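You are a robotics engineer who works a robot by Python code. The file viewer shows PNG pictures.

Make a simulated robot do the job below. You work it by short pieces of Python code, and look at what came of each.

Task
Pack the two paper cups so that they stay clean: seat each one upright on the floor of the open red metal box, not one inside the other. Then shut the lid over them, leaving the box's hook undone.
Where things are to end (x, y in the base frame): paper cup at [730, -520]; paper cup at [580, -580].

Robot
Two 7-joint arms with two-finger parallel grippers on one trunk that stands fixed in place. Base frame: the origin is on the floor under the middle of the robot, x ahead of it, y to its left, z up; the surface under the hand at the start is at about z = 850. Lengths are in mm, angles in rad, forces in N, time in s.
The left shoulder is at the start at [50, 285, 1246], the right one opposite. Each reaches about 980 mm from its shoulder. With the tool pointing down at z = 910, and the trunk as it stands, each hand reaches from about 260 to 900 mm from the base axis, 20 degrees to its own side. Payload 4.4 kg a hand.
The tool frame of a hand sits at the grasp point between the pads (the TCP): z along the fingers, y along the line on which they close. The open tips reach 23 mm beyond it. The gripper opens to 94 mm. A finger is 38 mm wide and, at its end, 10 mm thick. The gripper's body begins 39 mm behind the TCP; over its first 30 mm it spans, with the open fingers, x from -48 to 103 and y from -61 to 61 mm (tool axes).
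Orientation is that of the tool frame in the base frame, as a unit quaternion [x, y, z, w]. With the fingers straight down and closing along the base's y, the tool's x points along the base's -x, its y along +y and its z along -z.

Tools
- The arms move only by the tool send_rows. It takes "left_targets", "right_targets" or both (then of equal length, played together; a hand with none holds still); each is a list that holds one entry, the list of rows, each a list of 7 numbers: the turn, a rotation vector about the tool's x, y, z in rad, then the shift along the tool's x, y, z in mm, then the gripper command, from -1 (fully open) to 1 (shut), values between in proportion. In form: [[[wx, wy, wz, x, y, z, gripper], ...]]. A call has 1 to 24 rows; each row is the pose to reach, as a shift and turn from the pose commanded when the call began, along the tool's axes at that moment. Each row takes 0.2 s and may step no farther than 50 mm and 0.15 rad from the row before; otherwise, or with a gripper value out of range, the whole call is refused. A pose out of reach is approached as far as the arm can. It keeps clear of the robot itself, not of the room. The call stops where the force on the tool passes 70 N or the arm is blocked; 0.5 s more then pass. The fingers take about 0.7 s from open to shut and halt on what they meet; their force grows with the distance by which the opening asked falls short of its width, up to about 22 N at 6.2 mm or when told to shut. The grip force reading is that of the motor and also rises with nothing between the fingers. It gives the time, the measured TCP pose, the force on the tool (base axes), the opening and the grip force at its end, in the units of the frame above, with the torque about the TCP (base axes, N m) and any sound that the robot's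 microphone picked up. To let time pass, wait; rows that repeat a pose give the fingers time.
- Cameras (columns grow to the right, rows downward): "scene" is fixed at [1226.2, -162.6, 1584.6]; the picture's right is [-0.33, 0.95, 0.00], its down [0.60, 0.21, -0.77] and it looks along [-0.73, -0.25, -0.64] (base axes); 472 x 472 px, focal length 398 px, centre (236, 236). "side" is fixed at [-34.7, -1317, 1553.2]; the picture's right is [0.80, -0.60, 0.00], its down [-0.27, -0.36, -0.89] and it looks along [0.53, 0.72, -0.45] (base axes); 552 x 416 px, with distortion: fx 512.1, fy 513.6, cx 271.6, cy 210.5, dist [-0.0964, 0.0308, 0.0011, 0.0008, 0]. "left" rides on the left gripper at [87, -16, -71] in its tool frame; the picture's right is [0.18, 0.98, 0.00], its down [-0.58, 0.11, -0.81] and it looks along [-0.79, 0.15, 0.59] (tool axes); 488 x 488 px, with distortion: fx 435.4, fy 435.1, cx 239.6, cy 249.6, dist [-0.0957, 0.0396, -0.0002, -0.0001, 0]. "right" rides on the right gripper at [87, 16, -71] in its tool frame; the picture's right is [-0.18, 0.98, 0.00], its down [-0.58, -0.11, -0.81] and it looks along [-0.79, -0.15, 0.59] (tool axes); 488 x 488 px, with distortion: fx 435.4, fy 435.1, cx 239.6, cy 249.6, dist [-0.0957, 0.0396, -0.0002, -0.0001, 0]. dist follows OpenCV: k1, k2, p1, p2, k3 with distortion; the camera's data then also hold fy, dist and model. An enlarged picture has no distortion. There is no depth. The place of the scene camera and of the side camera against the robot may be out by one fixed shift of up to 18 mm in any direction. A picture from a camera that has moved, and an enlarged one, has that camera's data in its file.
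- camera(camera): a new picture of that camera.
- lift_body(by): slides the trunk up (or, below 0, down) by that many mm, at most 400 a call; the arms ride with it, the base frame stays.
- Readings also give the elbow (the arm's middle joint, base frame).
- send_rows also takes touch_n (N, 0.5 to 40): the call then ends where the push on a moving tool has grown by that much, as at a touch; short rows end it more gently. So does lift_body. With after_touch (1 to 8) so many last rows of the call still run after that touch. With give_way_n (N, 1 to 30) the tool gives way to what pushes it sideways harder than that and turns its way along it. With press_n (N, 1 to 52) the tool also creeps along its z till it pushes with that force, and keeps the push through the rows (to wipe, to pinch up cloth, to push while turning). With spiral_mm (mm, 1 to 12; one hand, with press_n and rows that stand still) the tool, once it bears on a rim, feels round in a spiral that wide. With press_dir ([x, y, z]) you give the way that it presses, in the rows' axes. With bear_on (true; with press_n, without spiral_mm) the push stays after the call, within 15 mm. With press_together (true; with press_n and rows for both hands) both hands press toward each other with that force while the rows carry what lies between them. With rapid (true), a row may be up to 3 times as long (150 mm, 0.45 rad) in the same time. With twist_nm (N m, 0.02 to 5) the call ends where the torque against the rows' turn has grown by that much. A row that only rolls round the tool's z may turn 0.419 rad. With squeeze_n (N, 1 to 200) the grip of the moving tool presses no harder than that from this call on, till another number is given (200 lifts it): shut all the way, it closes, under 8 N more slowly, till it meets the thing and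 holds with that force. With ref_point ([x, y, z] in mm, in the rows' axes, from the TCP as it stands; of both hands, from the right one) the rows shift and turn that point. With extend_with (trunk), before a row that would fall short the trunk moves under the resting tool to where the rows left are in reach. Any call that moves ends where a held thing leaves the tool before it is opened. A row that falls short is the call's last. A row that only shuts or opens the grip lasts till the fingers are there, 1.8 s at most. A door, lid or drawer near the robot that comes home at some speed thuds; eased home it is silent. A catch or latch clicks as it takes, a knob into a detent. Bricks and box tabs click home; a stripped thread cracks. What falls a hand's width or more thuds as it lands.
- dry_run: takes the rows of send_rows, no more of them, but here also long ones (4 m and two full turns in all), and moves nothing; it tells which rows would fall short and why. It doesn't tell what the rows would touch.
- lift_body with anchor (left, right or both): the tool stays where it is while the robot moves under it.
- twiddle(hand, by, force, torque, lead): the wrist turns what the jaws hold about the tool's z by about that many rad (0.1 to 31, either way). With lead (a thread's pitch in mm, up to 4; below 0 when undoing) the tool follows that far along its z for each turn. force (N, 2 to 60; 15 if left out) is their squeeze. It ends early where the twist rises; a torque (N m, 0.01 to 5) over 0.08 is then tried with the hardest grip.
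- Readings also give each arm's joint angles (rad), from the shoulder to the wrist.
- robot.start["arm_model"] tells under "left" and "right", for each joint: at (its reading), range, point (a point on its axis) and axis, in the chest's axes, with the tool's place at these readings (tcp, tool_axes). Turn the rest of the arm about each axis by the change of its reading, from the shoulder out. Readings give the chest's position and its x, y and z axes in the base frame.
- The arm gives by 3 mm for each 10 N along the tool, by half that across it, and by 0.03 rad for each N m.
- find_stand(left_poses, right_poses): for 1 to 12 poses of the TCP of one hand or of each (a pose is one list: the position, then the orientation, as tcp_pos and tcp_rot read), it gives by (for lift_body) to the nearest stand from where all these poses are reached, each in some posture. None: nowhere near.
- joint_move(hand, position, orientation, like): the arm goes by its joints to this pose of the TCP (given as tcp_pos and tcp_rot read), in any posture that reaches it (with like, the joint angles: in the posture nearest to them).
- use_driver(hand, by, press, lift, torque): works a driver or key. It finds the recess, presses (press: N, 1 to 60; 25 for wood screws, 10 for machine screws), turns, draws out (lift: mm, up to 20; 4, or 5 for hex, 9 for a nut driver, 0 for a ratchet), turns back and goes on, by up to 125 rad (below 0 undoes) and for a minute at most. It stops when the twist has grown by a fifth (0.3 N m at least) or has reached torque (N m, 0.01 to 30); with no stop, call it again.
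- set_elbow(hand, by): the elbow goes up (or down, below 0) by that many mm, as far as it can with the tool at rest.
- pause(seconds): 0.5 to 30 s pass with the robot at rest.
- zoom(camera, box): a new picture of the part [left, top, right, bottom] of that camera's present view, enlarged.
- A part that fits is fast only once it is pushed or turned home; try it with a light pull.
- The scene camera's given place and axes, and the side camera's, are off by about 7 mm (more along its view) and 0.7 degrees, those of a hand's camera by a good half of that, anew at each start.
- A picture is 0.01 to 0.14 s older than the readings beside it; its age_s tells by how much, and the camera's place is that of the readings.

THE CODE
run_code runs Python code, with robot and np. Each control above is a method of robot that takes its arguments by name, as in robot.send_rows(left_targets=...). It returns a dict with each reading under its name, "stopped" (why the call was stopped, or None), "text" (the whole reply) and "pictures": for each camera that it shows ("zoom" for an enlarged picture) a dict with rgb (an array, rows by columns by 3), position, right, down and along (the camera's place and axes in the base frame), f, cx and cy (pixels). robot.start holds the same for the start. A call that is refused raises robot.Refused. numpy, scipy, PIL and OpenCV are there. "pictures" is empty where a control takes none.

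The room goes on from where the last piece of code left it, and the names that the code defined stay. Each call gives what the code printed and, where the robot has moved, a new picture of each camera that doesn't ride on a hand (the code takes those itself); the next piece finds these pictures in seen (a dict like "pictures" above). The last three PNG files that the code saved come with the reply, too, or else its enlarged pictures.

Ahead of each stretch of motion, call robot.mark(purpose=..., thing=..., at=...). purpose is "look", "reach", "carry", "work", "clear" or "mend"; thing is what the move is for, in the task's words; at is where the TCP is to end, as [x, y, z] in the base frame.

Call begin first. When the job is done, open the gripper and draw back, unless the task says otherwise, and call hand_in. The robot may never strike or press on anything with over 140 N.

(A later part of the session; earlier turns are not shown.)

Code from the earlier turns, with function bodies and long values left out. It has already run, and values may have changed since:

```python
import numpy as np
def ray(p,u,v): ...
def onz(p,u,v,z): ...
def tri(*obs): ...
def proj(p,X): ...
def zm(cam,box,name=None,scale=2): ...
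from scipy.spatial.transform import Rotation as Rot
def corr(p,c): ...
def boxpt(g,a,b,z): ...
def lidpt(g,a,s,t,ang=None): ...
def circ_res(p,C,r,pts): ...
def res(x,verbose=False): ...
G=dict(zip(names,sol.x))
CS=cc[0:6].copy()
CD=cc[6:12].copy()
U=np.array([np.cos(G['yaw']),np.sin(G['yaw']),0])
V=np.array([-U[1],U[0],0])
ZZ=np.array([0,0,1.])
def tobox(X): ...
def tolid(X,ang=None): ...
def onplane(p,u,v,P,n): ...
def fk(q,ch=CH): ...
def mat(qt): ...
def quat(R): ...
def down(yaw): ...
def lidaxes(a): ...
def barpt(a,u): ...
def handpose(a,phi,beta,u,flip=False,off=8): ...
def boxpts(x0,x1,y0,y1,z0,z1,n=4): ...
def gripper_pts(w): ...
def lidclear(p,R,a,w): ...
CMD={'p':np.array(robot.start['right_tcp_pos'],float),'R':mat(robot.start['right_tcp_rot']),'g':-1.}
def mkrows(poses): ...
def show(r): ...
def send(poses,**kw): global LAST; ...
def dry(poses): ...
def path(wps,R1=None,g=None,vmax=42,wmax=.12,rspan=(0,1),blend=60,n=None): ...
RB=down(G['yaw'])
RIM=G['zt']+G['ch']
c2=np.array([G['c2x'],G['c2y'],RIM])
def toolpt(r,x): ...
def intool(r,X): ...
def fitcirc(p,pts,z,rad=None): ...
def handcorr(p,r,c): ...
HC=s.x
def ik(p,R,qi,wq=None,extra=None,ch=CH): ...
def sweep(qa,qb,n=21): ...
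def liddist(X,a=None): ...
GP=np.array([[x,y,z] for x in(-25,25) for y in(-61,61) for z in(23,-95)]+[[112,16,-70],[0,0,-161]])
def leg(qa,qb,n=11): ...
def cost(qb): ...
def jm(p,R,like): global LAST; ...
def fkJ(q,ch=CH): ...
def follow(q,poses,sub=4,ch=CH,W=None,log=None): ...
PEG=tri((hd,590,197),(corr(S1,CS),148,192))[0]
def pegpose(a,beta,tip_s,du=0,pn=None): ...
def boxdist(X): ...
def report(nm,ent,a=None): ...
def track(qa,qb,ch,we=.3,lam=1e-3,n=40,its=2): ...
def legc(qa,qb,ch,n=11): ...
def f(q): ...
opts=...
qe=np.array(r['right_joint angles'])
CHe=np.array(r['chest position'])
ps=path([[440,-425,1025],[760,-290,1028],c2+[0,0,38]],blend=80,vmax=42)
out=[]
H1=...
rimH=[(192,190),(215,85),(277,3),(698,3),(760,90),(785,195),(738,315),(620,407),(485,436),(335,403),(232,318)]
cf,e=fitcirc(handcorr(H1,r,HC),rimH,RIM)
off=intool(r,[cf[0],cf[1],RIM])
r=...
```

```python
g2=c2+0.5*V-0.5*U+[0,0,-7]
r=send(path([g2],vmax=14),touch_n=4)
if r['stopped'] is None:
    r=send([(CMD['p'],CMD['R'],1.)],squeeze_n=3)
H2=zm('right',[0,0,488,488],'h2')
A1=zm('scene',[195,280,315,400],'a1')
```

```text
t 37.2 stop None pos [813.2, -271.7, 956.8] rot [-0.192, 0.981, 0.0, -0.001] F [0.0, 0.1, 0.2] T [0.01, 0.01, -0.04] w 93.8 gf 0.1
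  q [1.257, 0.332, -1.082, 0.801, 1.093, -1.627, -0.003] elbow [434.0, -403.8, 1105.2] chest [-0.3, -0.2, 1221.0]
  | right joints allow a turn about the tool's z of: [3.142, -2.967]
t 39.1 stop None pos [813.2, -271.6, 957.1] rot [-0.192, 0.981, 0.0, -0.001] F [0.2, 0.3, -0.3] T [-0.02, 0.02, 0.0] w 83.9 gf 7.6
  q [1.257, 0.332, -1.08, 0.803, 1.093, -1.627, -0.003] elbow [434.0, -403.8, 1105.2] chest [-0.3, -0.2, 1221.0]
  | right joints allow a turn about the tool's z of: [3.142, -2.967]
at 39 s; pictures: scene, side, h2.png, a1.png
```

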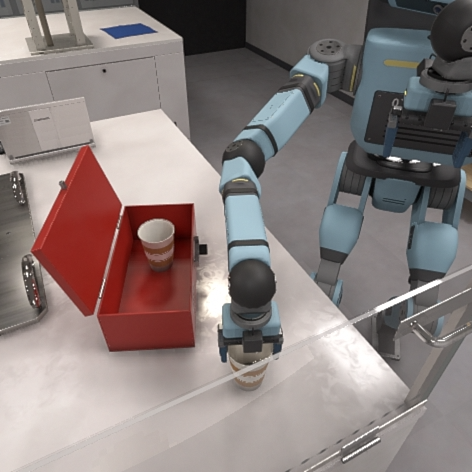

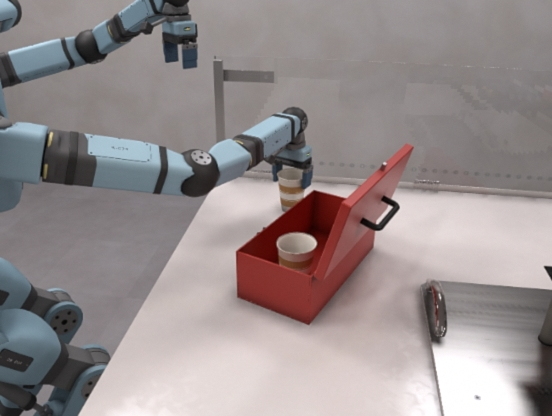

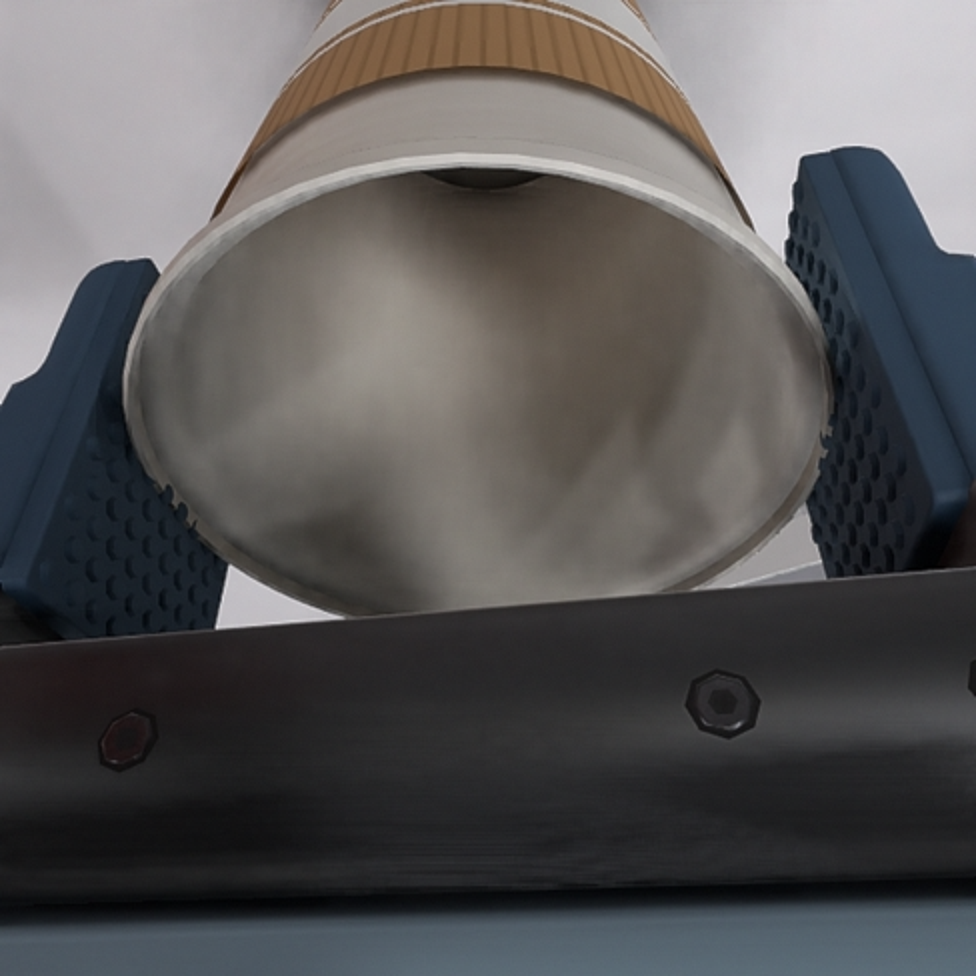

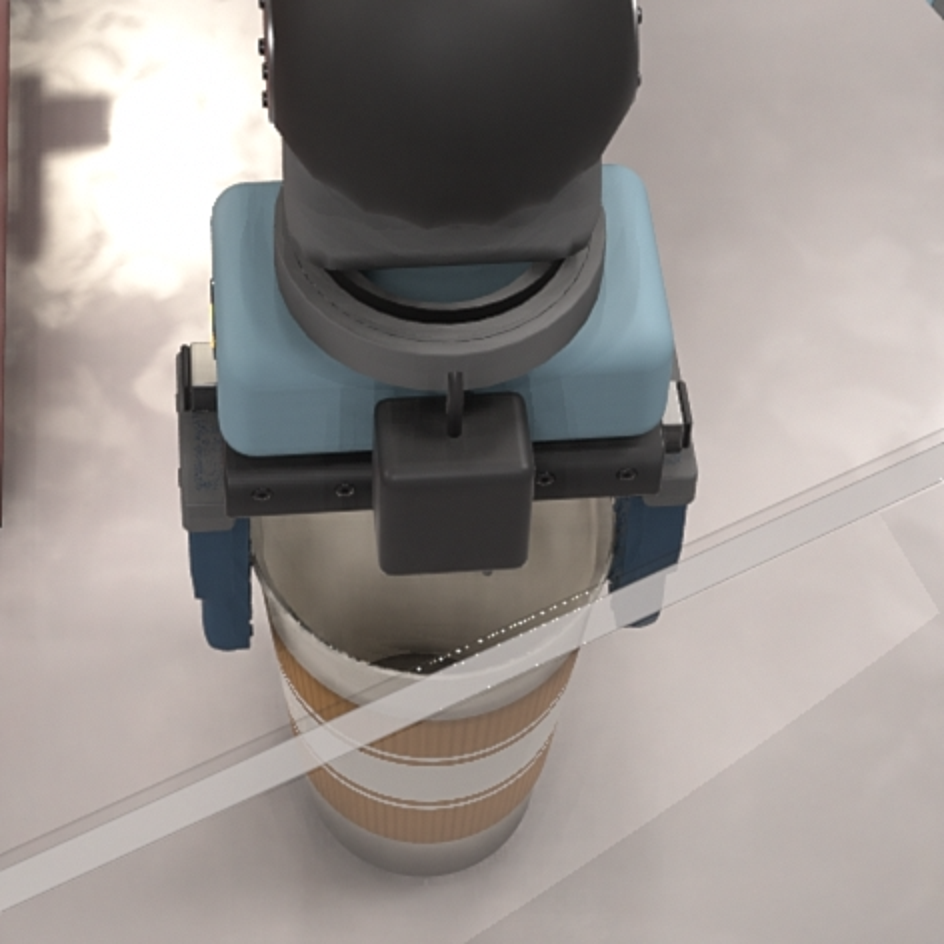

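```python
ps=path([[g2[0],g2[1],1110],[730,-520,1110],[730,-520,973]],blend=50,vmax=40)
log=[];q,w=follow(r['right_joint angles'],ps,ch=np.array(r['chest position']),log=log)
fb=min(boxdist(np.linspace(l[1][3],l[1][5],12)).min() for l in log);fl=min(liddist(np.linspace(l[1][3],l[1][5],12)).min() for l in log)
print(w,fb,fl,q.round(2),min(l[0][5] for l in log));d=dry(ps)
if w<2 and fb>90 and fl>100 and 'every row' in d['text']:
    robot.mark(purpose='carry',thing='paper cup',at=[730,-520,961])
    r=send(ps)
    H3=zm('right',[0,0,488,488],'h3')
    A1=zm('scene',[85,200,225,340],'a1')
```

```text
2.4122045794605362e-11 145.1825825903062 131.38896617999816 [ 1.15  0.79 -1.    1.08  1.19 -1.66 -0.21] -1.8717856521420775
every row is in reach
t 42.7 stop None pos [729.9, -520.8, 974.4] rot [-0.192, 0.981, 0.0, -0.001] F [0.6, 0.1, -0.5] T [0.01, 0.01, -0.02] w 82.0 gf 1.9
  q [1.147, 0.791, -0.981, 1.073, 1.178, -1.665, -0.209] elbow [331.5, -571.8, 1105.4] chest [0.5, -0.3, 1221.8]
  | right joints allow a turn about the tool's z of: [3.316, -2.793]
at 43 s; pictures: scene, side, h3.png, a1.png
```

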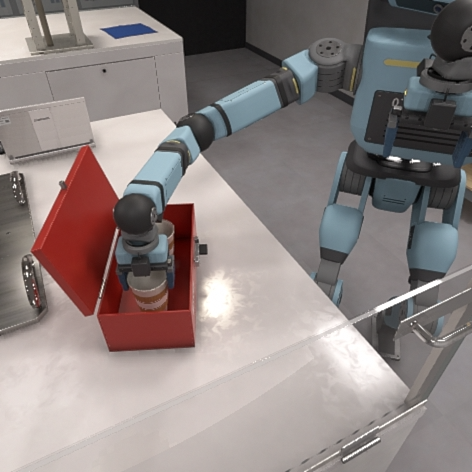

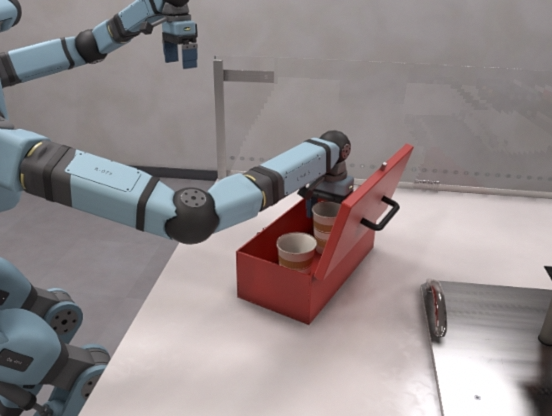

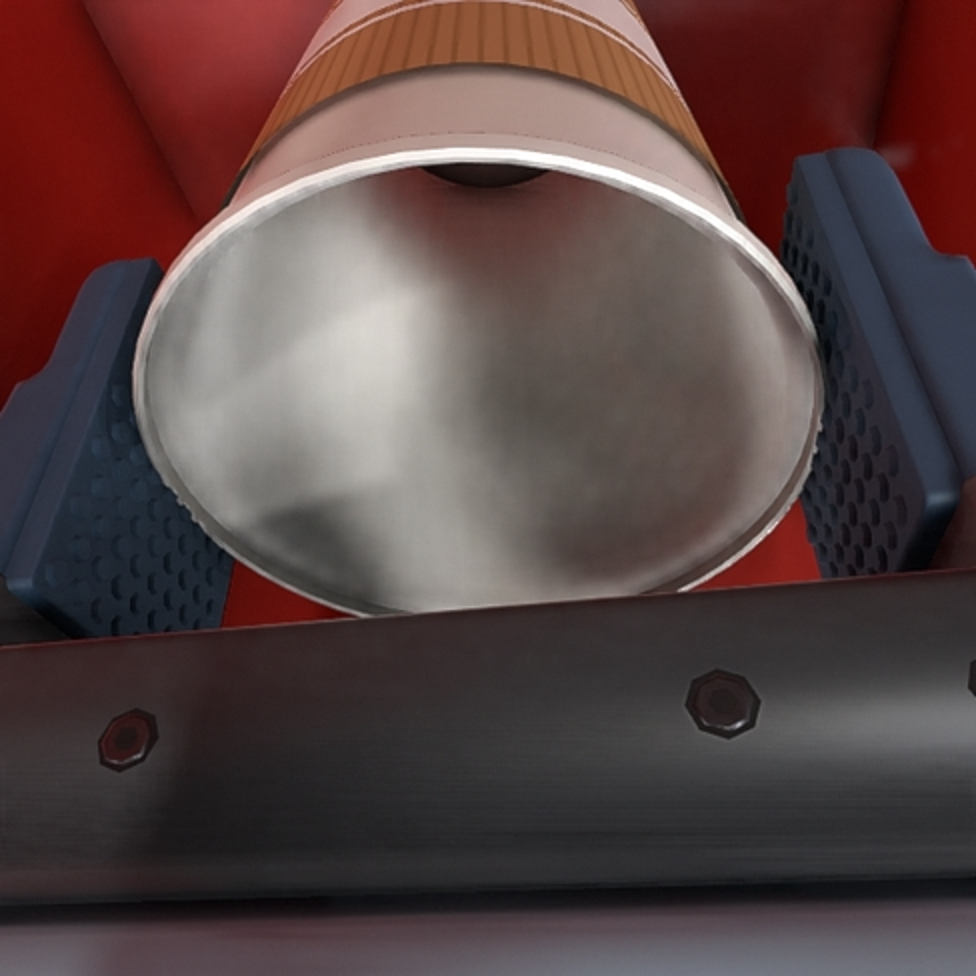

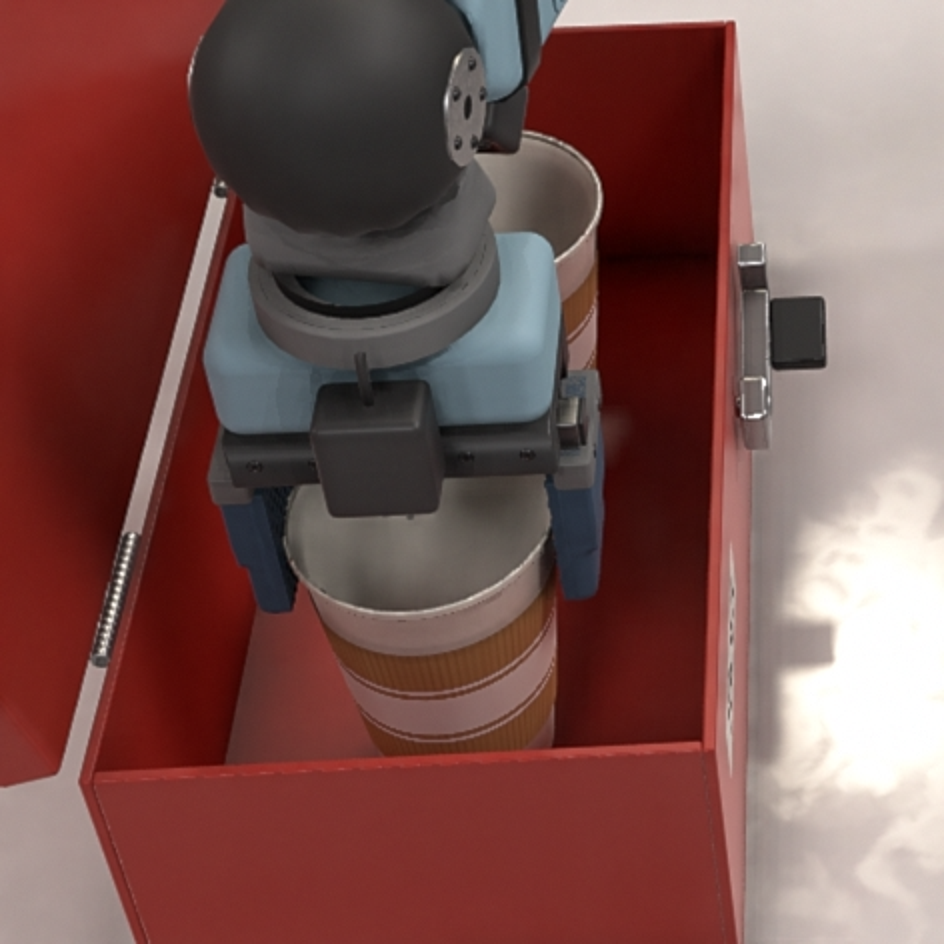

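```python
ps=[(np.array([730,-520,z],float),RB,1.) for z in (969,965,962,960,958.5,957.3,956.3)]
r=send(ps,touch_n=2)
if r['right_tcp_pos'][2]<963:
    robot.mark(purpose='clear',thing='paper cup',at=[730,-520,1020])
    r=send([(CMD['p'],CMD['R'],-1.)])
H3=zm('right',[0,0,488,488],'h3')
A1=zm('scene',[100,225,200,325],'a1')
```

```text
t 44.2 stop stopped in row 5 (right hand): the force on the tool changed by as much as was asked; the commanded pose now lies on the row's line, as far along as the tool got pos [730.7, -520.6, 960.9] rot [-0.191, 0.982, 0.0, -0.001] F [-0.6, -0.2, 0.7] T [0.01, 0.02, -0.02] w 82.0 gf 2.4
  q [1.131, 0.785, -0.981, 1.063, 1.173, -1.648, -0.215] elbow [335.2, -569.4, 1099.4] chest [0.5, -0.2, 1221.7]
  | right joints allow a turn about the tool's z of: [3.316, -2.793]
  | stopped in row 5 (right hand): the force on the tool changed by as much as was asked; the commanded pose now lies on the row's line, as far along as the tool got
t 44.8 stop None pos [730.6, -520.6, 960.9] rot [-0.191, 0.982, 0.0, -0.001] F [-0.3, -0.1, -0.4] T [-0.03, 0.03, 0.0] w 94.0 gf 0.1
  q [1.131, 0.785, -0.981, 1.063, 1.173, -1.648, -0.215] elbow [335.2, -569.4, 1099.4] chest [0.5, -0.2, 1221.8]
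  | right joints allow a turn about the tool's z of: [3.316, -2.793]
at 45 s; pictures: scene, side, h3.png, a1.png
```

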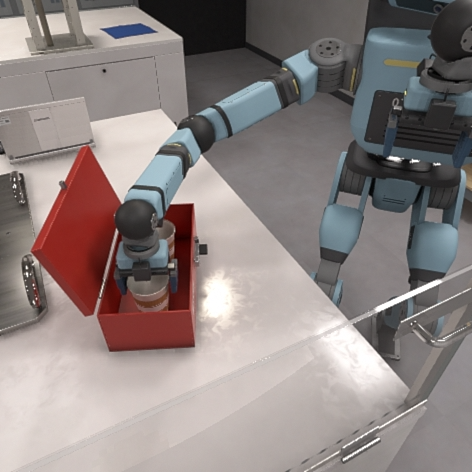

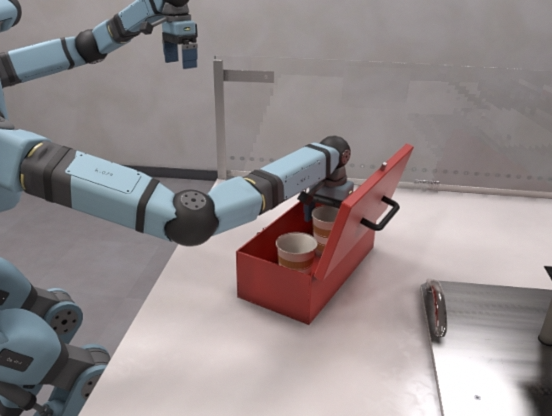

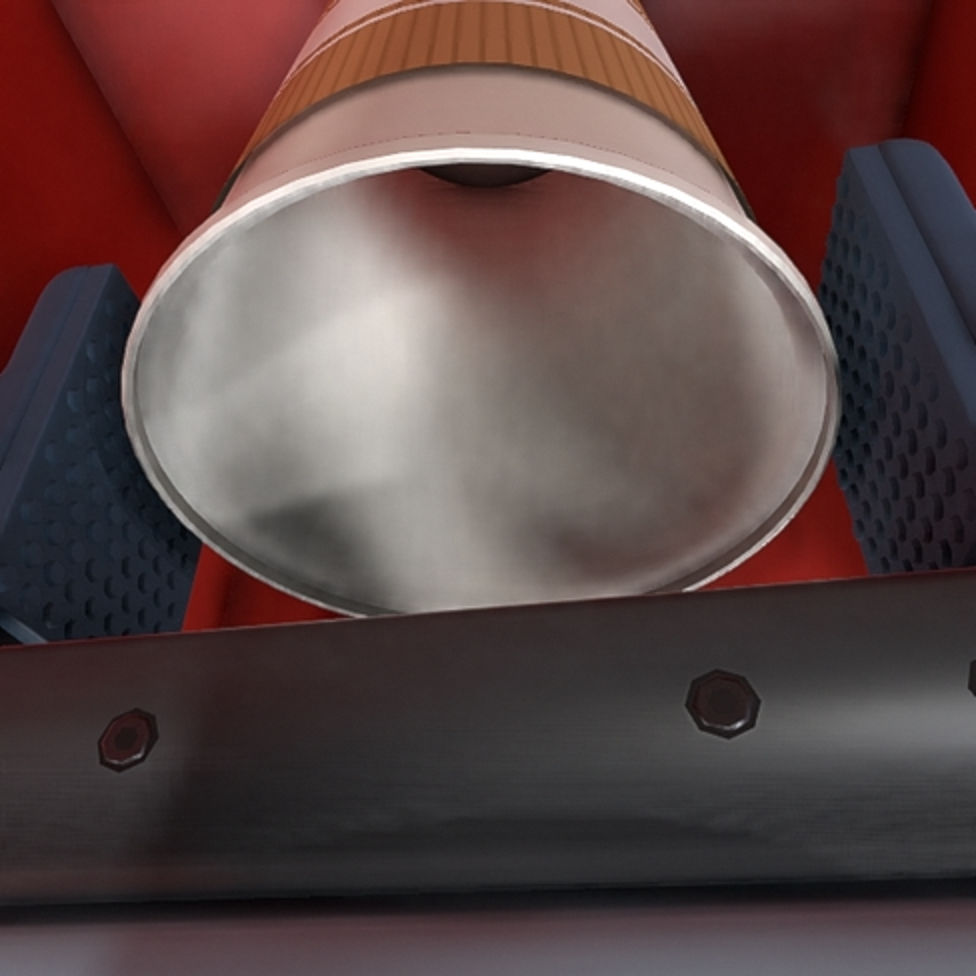

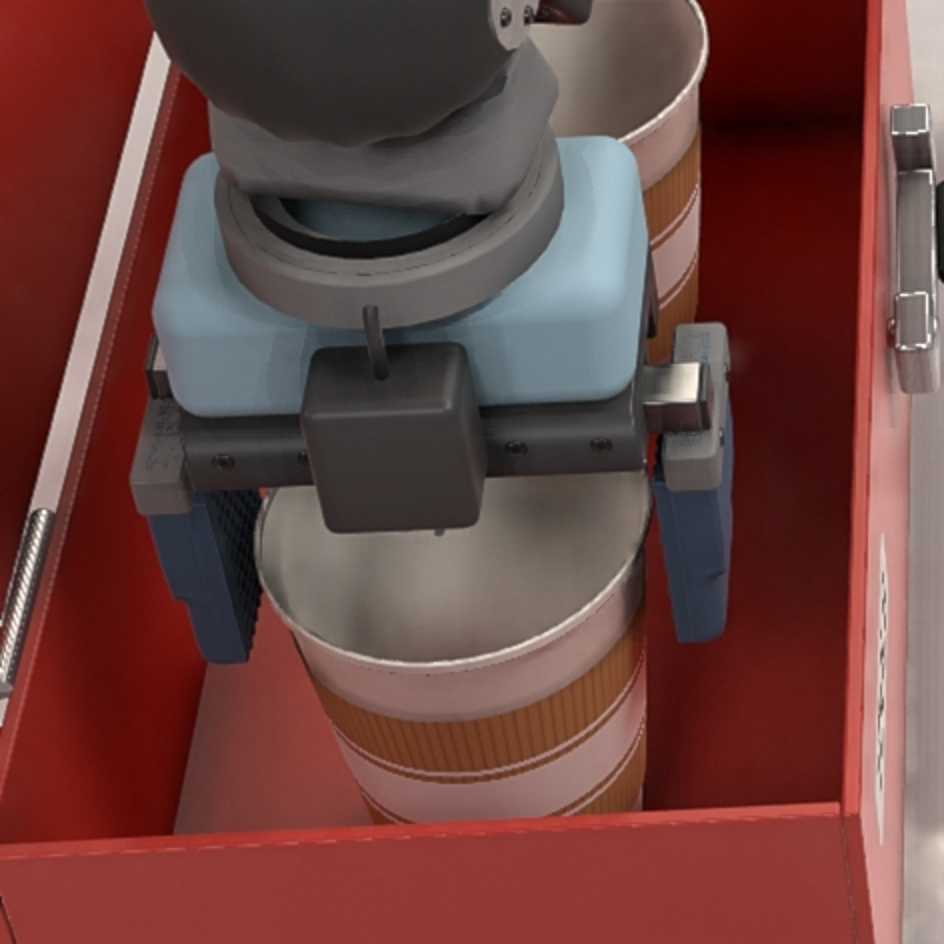

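```python
CMD['p']=np.array([730,-520,959.7]);CMD['R']=RB
HX=boxpt(G,0,-92.3,119.6)
s_,n_=lidaxes(G['ang']);PS,PN=(PEG-HX)@s_,(PEG-HX)@n_;ES=(lidpt(G,0,G['LW'],0)-HX)@s_
print('peg',PS,PN,'edge',ES,'inner face',(lidpt(G,0,G['LW'],0)-HX)@n_,'mid',(lidpt(G,0,G['LW'],G['LT']/2)-HX)@n_)
qf=np.array(r['right_joint angles']);CHf=np.array(r['chest position'])
gw=lambda w:1-2*w/94.
def approach(be):
    pa,Ra=pegpose(G['ang'],be,PS+12,du=8)
    ps=[(np.array([730,-520,z],float),RB,-1.) for z in (966,980,1000)]
    keep=CMD['p'].copy();CMD['p']=np.array([730,-520,1000.])
    rest=path([[730,-520,1060],pa+V*75+ZZ*12,pa],R1=Ra,blend=[45,50],vmax=42,rspan=(.2,.9));CMD['p']=keep
    rest=rest[1:];n=len(rest)
    return ps+[(p,R,-1+(gw(32)+1)*min(1,max(0,(i-1)/4))) for i,(p,R,g) in enumerate(rest)]
for bd in (10,15,20):
    be=np.radians(bd);ps=approach(be);log=[]
    angs=np.linspace(G['ang'],0,15)
    q,w=follow(qf,ps+[pegpose(a,be,185,du=8) for a in angs],ch=CHf,log=log)
    print('== beta',bd,'worst',round(w,1),'approach clearance',[min(lidclear(p,R,G['ang'],(1-g)*47).values()) for p,R,g in ps],'q6',min(l[0][5] for l in log[:len(ps)]).round(2))
    report('hover',log[len(ps)-1])
    for i in (0,4,8,12,14):report(i,log[len(ps)+i],angs[i])
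    dry(ps[:14]+[ps[-1]]+[pegpose(a,be,185,du=8)+(1.,) for a in angs[::2]])
```

```text
peg 195.86599109801065 9.473061267016156 edge 178.98805945997395 inner face 2.4669492774828345 mid 11.326490086420463
== beta 10 worst 0.0 approach clearance [32.1, 32.1, 36.2, 43.7, 45.0, 45.4, 43.6, 42.1, 36.0, 21.8, 24.7, 26.1] q6 -1.95
hover [ 1.6   0.78 -0.89  0.44  1.25 -1.92 -0.69] elbow [ 360. -569. 1243.] forearm-lid 157.0 forearm-box 289.0
0 [ 1.52  0.82 -0.87  0.54  1.29 -1.9  -0.65] elbow [ 350. -581. 1220.] forearm-lid 137.0 forearm-box 274.0
4 [ 1.31  1.05 -0.91  1.4   1.12 -1.76 -0.22] elbow [ 268. -642. 1177.] forearm-lid 122.0 forearm-box 271.0
8 [ 1.22  1.08 -1.09  1.83  0.64 -1.76  0.07] elbow [ 255. -647. 1158.] forearm-lid 118.0 forearm-box 230.0
12 [ 1.12  0.99 -1.38  1.92  0.01 -1.89  0.23] elbow [ 276. -625. 1118.] forearm-lid 99.0 forearm-box 150.0
14 [ 1.08  0.92 -1.54  1.83 -0.28 -1.95  0.29] elbow [ 288. -608. 1094.] forearm-lid 93.0 forearm-box 112.0
every row is in reach
== beta 15 worst 0.0 approach clearance [32.1, 32.1, 36.2, 43.7, 45.0, 45.3, 43.6, 42.1, 35.8, 20.2, 23.1, 24.5] q6 -1.9
hover [ 1.54  0.84 -0.83  0.55  1.31 -1.87 -0.63] elbow [ 343. -587. 1225.] forearm-lid 148.0 forearm-box 281.0
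0 [ 1.47  0.86 -0.81  0.63  1.34 -1.85 -0.6 ] elbow [ 334. -595. 1206.] forearm-lid 129.0 forearm-box 268.0
4 [ 1.27  1.08 -0.87  1.44  1.14 -1.68 -0.21] elbow [ 255. -649. 1171.] forearm-lid 120.0 forearm-box 273.0
8 [ 1.18  1.11 -1.04  1.87  0.63 -1.68  0.06] elbow [ 241. -654. 1154.] forearm-lid 118.0 forearm-box 231.0
12 [ 1.07  1.02 -1.33  1.96 -0.03 -1.81  0.21] elbow [ 260. -633. 1112.] forearm-lid 102.0 forearm-box 149.0
14 [ 1.02  0.95 -1.48  1.87 -0.34 -1.86  0.26] elbow [ 272. -617. 1087.] forearm-lid 96.0 forearm-box 113.0
every row is in reach
== beta 20 worst 0.0 approach clearance [32.1, 32.1, 36.2, 43.7, 45.0, 45.3, 43.5, 42.0, 35.6, 18.7, 21.5, 23.0] q6 -1.84
hover [ 1.48  0.88 -0.78  0.65  1.37 -1.82 -0.59] elbow [ 328. -601. 1210.] forearm-lid 139.0 forearm-box 276.0
0 [ 1.41  0.91 -0.76  0.72  1.39 -1.79 -0.56] elbow [ 319. -607. 1193.] forearm-lid 121.0 forearm-box 264.0
4 [ 1.22  1.11 -0.82  1.48  1.16 -1.59 -0.21] elbow [ 241. -656. 1166.] forearm-lid 120.0 forearm-box 274.0
8 [ 1.12  1.14 -0.99  1.9   0.62 -1.59  0.06] elbow [ 226. -660. 1150.] forearm-lid 120.0 forearm-box 231.0
12 [ 1.    1.05 -1.26  1.99 -0.07 -1.71  0.19] elbow [ 244. -640. 1106.] forearm-lid 103.0 forearm-box 147.0
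14 [ 0.95  0.99 -1.41  1.9  -0.4  -1.76  0.23] elbow [ 254. -625. 1080.] forearm-lid 97.0 forearm-box 113.0
every row is in reach
at 45 s; pictures: scene, side
```

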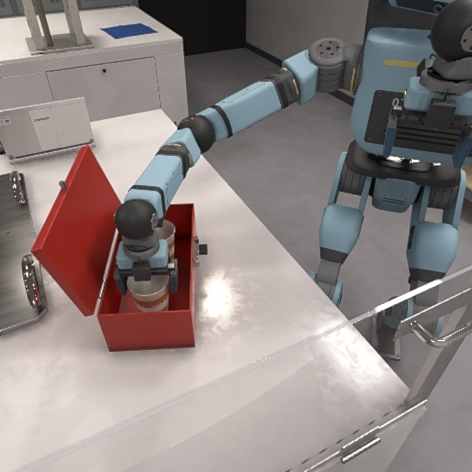

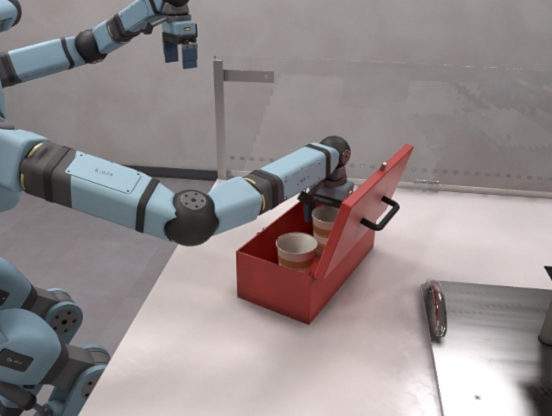

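```python
be=np.radians(12)
pa,Ra=pegpose(G['ang'],be,PS+12,du=8,pn=10)
ps=[(np.array([730,-520,z],float),RB,-1.) for z in (966,980,1000)]
keep=CMD['p'].copy();CMD['p']=np.array([730,-520,1000.])
rest=path([[730,-520,1070],pa+V*70+ZZ*32,pa],R1=Ra,blend=[45,45],vmax=42,rspan=(.2,.9))[1:];CMD['p']=keep
ps+=[(p,R,-1+(gw(30)+1)*min(1,max(0,(i-1)/4))) for i,(p,R,g) in enumerate(rest)]
cl=[]
for (p0,R0_,g0),(p1,R1_,g1) in zip(ps,ps[1:]):
    for t in (0,.33,.66):
        p=p0+(p1-p0)*t
        cl.append(min(np.linalg.norm(np.concatenate([boxpts(-19,19,h,h+10,0,23,7) for h in ((1-g)*23.5,-(1-g)*23.5-10)])@R1_.T+p-PEG,axis=1).min() for g in (g0,g1)))
print(len(ps),np.round(cl),[min(lidclear(p,R,G['ang'],(1-g)*47).values()) for p,R,g in ps])
d=dry(ps)
if min(cl)>13 and 'every row' in d['text']:
    robot.mark(purpose='reach',thing='lid',at=[float(x) for x in pegpose(G['ang'],be,184,du=8,pn=10)[0]])
    r=send(ps,squeeze_n=12)
    H1=zm('right',[0,0,488,488],'h1')
    A1=zm('scene',[20,125,110,215],'a1')
    A2=zm('side',[335,105,435,195],'a2')
```

```text
12 [224. 220. 216. 212. 206. 201. 195. 185. 175. 167. 155. 143. 134. 121.
 108. 103.  91.  79.  75.  65.  56.  57.  51.  45.  49.  38.  27.  20.
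  15.  13.  13.  15.  16.] [32.1, 32.1, 36.2, 45.0, 48.0, 48.9, 46.7, 45.7, 46.7, 31.6, 26.5, 25.4]
every row is in reach
t 48.0 stop None pos [713.2, -696.9, 1194.1] rot [-0.174, 0.971, 0.146, 0.077] F [-0.2, -0.3, -0.7] T [0.02, 0.01, -0.01] w 41.1 gf 0.1
  q [1.585, 0.81, -0.922, 0.49, 1.321, -1.89, -0.658] elbow [351.5, -578.7, 1235.6] chest [0.3, -0.2, 1221.7]
  | right joints allow a turn about the tool's z of: [3.665, -2.269]
at 48 s; pictures: scene, side, h1.png, a1.png, a2.png
```

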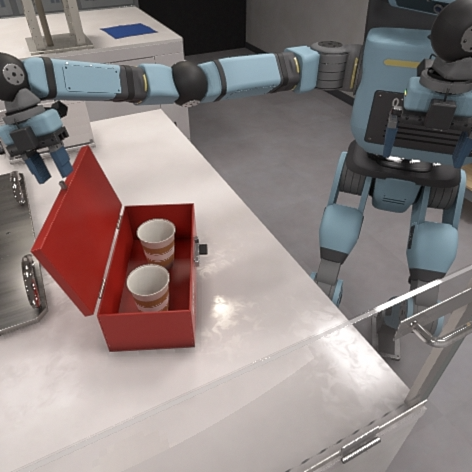

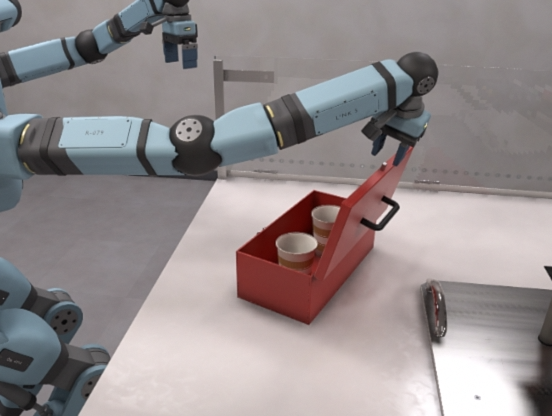

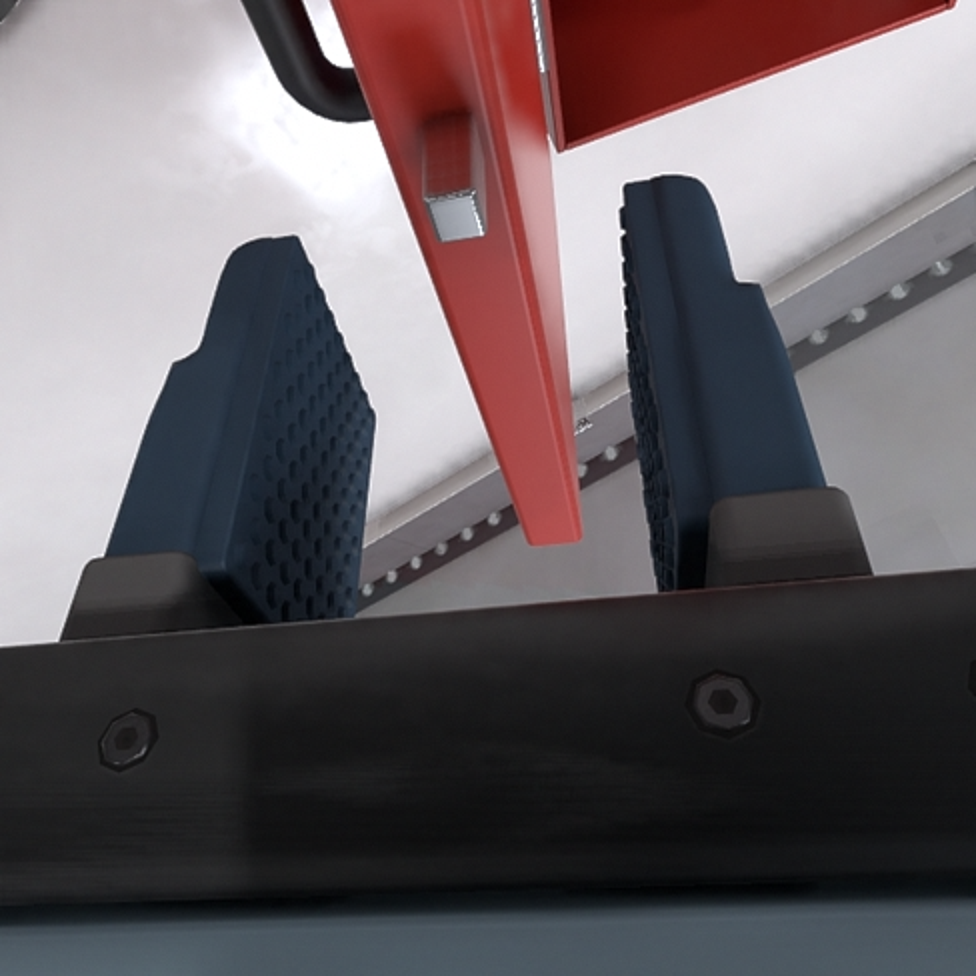

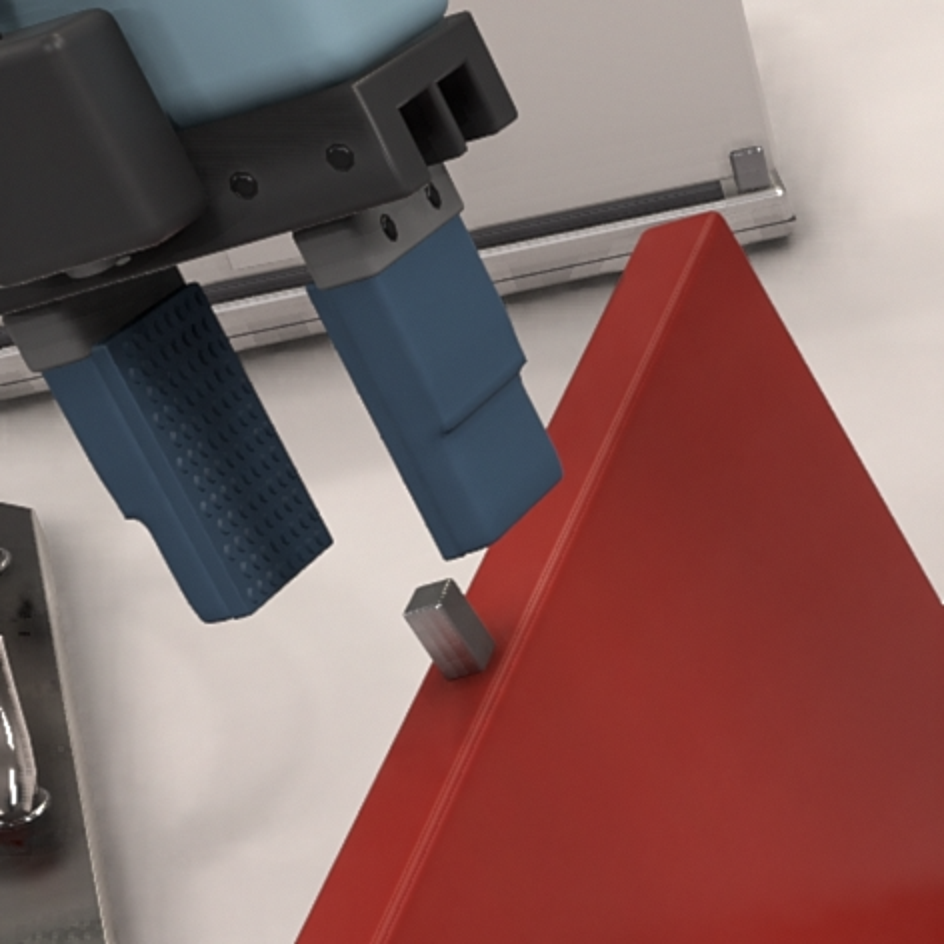

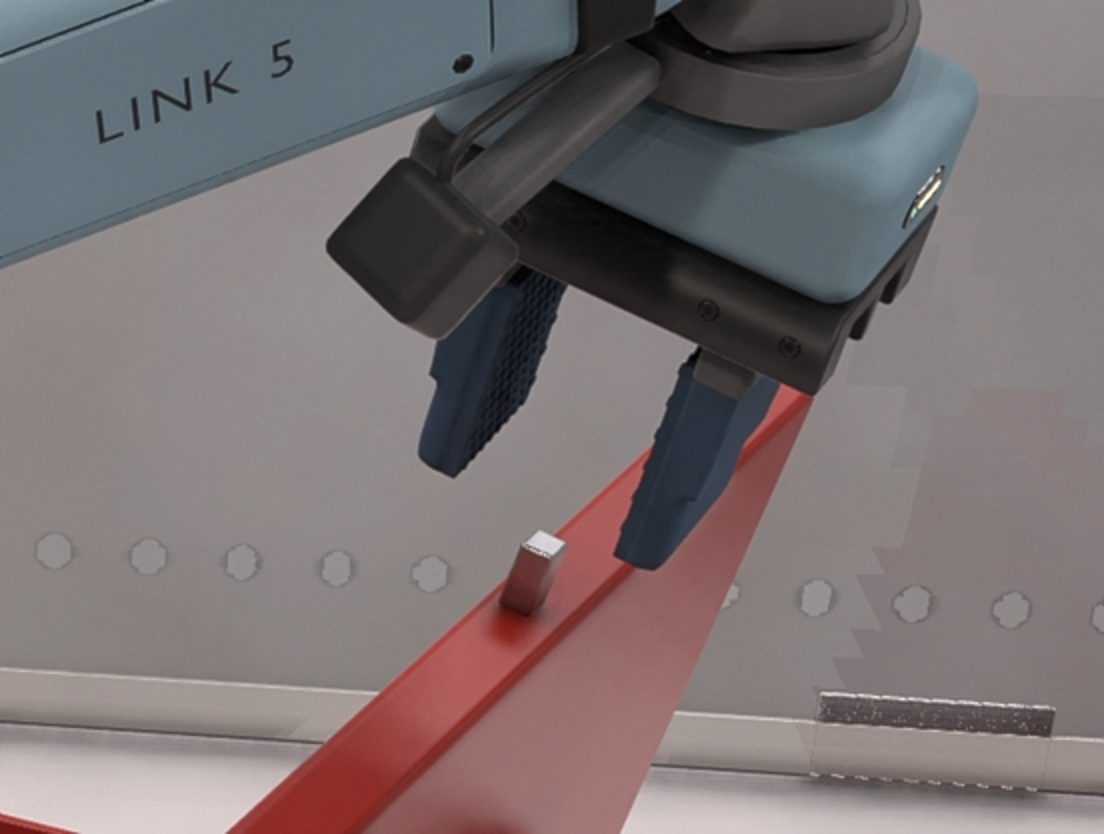

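```python
h1=handcorr(H1,r,HC);a1=corr(A1,CS);a2=corr(A2,CD);w=r['right_grip_width']/2
for nm,p in [('scene',a1),('side',a2),('hand',h1)]:
    print(nm,[proj(p,toolpt(r,[x,y,23]))[0].round().tolist() for x in(19,-19) for y in(-w,w)])
for obs in [((a1,430,595),(a2,543,543)),((a1,430,595),(a2,543,543),(h1,456,216))]:
    X,e=tri(*obs);print('peg tip',X,e,intool(r,X),'lid coords',((X-HX)@U).round(1),((X-HX)@s_).round(1),((X-HX)@n_).round(1))
X,e=tri((a2,515,607),(h1,447,116));print('peg foot, near side',e,intool(r,X),((X-HX)@U).round(1),((X-HX)@s_).round(1),((X-HX)@n_).round(1))
X,e=tri((a1,332,543),(a2,617,556),(h1,299,236));print('tip corner -y',e,intool(r,X))
X,e=tri((a2,455,478),(h1,625,184));print('tip corner +y',e,intool(r,X))
print('cmd',CMD['p'].round(1),r['right_tcp_pos'],Rot.from_matrix(CMD['R'].T@mat(r['right_tcp_rot'])).as_rotvec().round(3))
CU=zm('scene',[105,205,205,325],'cu')
```

```text
scene [[322.0, 546.0], [525.0, 490.0], [236.0, 620.0], [448.0, 562.0]]
side [[624.0, 560.0], [452.0, 477.0], [696.0, 474.0], [526.0, 394.0]]
hand [[285.0, 220.0], [605.0, 169.0], [369.0, 415.0], [619.0, 384.0]]
peg tip [ 707.4 -690.3 1158.7] [0.2, 0.2] [10.4 -1.1 34.9] lid coords -0.1 195.7 9.2
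peg tip [ 708.7 -689.3 1159.2] [0.4, 1.1, 1.0] [ 8.8 -0.5 34.9] lid coords 1.5 196.1 8.6
peg foot, near side [0.2, 0.2] [14.1 -0.9 50.9] -0.3 179.3 9.0
tip corner -y [0.6, 0.9, 1.2] [ 18.  -18.7  22.6]
tip corner +y [0.9, 0.9] [12.3 22.4 28.5]
cmd [ 714.1 -698.  1192. ] [713.2, -696.9, 1194.1] [ 0.001 -0.     0.004]
at 48 s; pictures: cu.png
```

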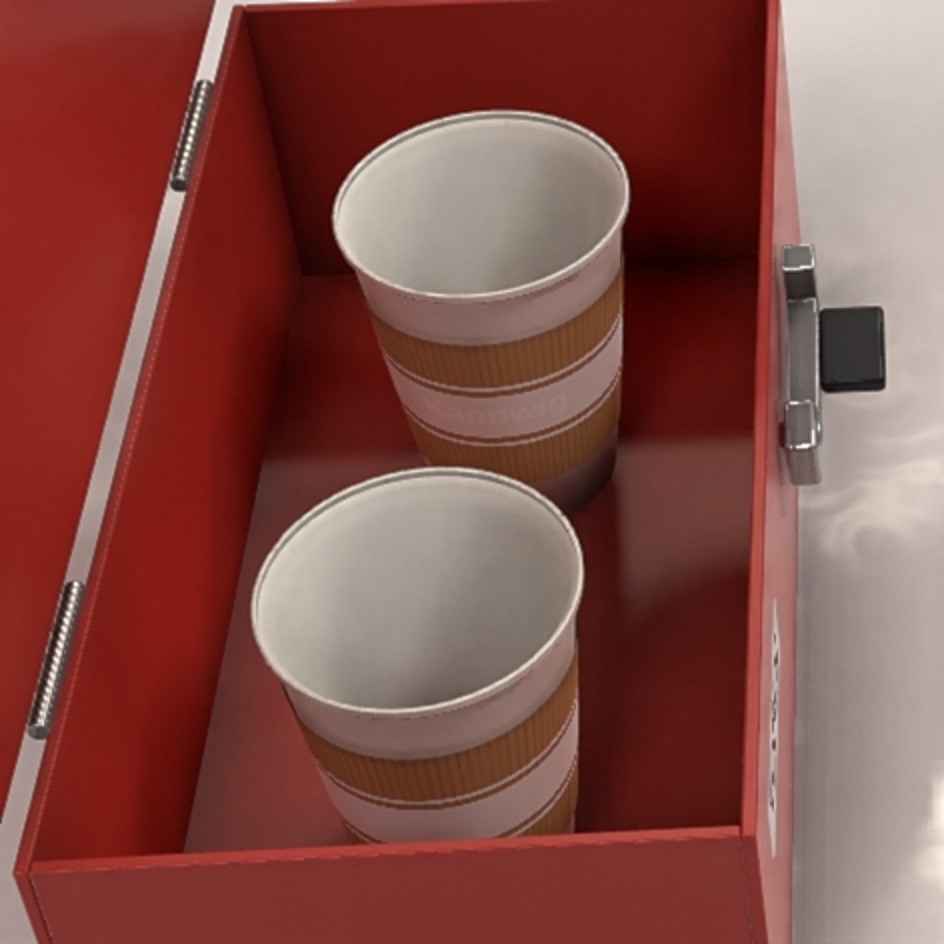

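```python
TS=PS+12-24.5
pg,Rg=pegpose(G['ang'],be,TS,du=8,pn=9.8)
r=send(path([pg],g=gw(26),vmax=9),touch_n=4)
if r['stopped'] is None:
    r=send([(CMD['p'],CMD['R'],1.)],squeeze_n=14)
H1=zm('right',[100,40,380,320],'h1')
A1=zm('scene',[30,145,100,215],'a1')
A2=zm('side',[350,125,420,195],'a2')
```

```text
t 49.8 stop None pos [709.8, -692.1, 1169.0] rot [-0.174, 0.971, 0.146, 0.077] F [0.0, 0.5, -0.7] T [0.01, 0.04, 0.0] w 25.9 gf 0.1
  q [1.508, 0.846, -0.892, 0.585, 1.347, -1.869, -0.616] elbow [337.8, -589.4, 1217.0] chest [0.5, -0.1, 1221.7]
  | right joints allow a turn about the tool's z of: [3.665, -2.269]
t 51.0 stop None pos [709.8, -692.6, 1168.9] rot [-0.174, 0.971, 0.145, 0.077] F [0.7, -0.5, 0.7] T [0.02, -0.04, 0.05] w 7.9 gf 14.6
  q [1.51, 0.846, -0.894, 0.583, 1.347, -1.868, -0.618] elbow [337.8, -589.4, 1217.0] chest [0.6, -0.3, 1221.7]
  | right joints allow a turn about the tool's z of: [3.665, -2.269]
at 51 s; pictures: scene, side, h1.png, a1.png, a2.png
```

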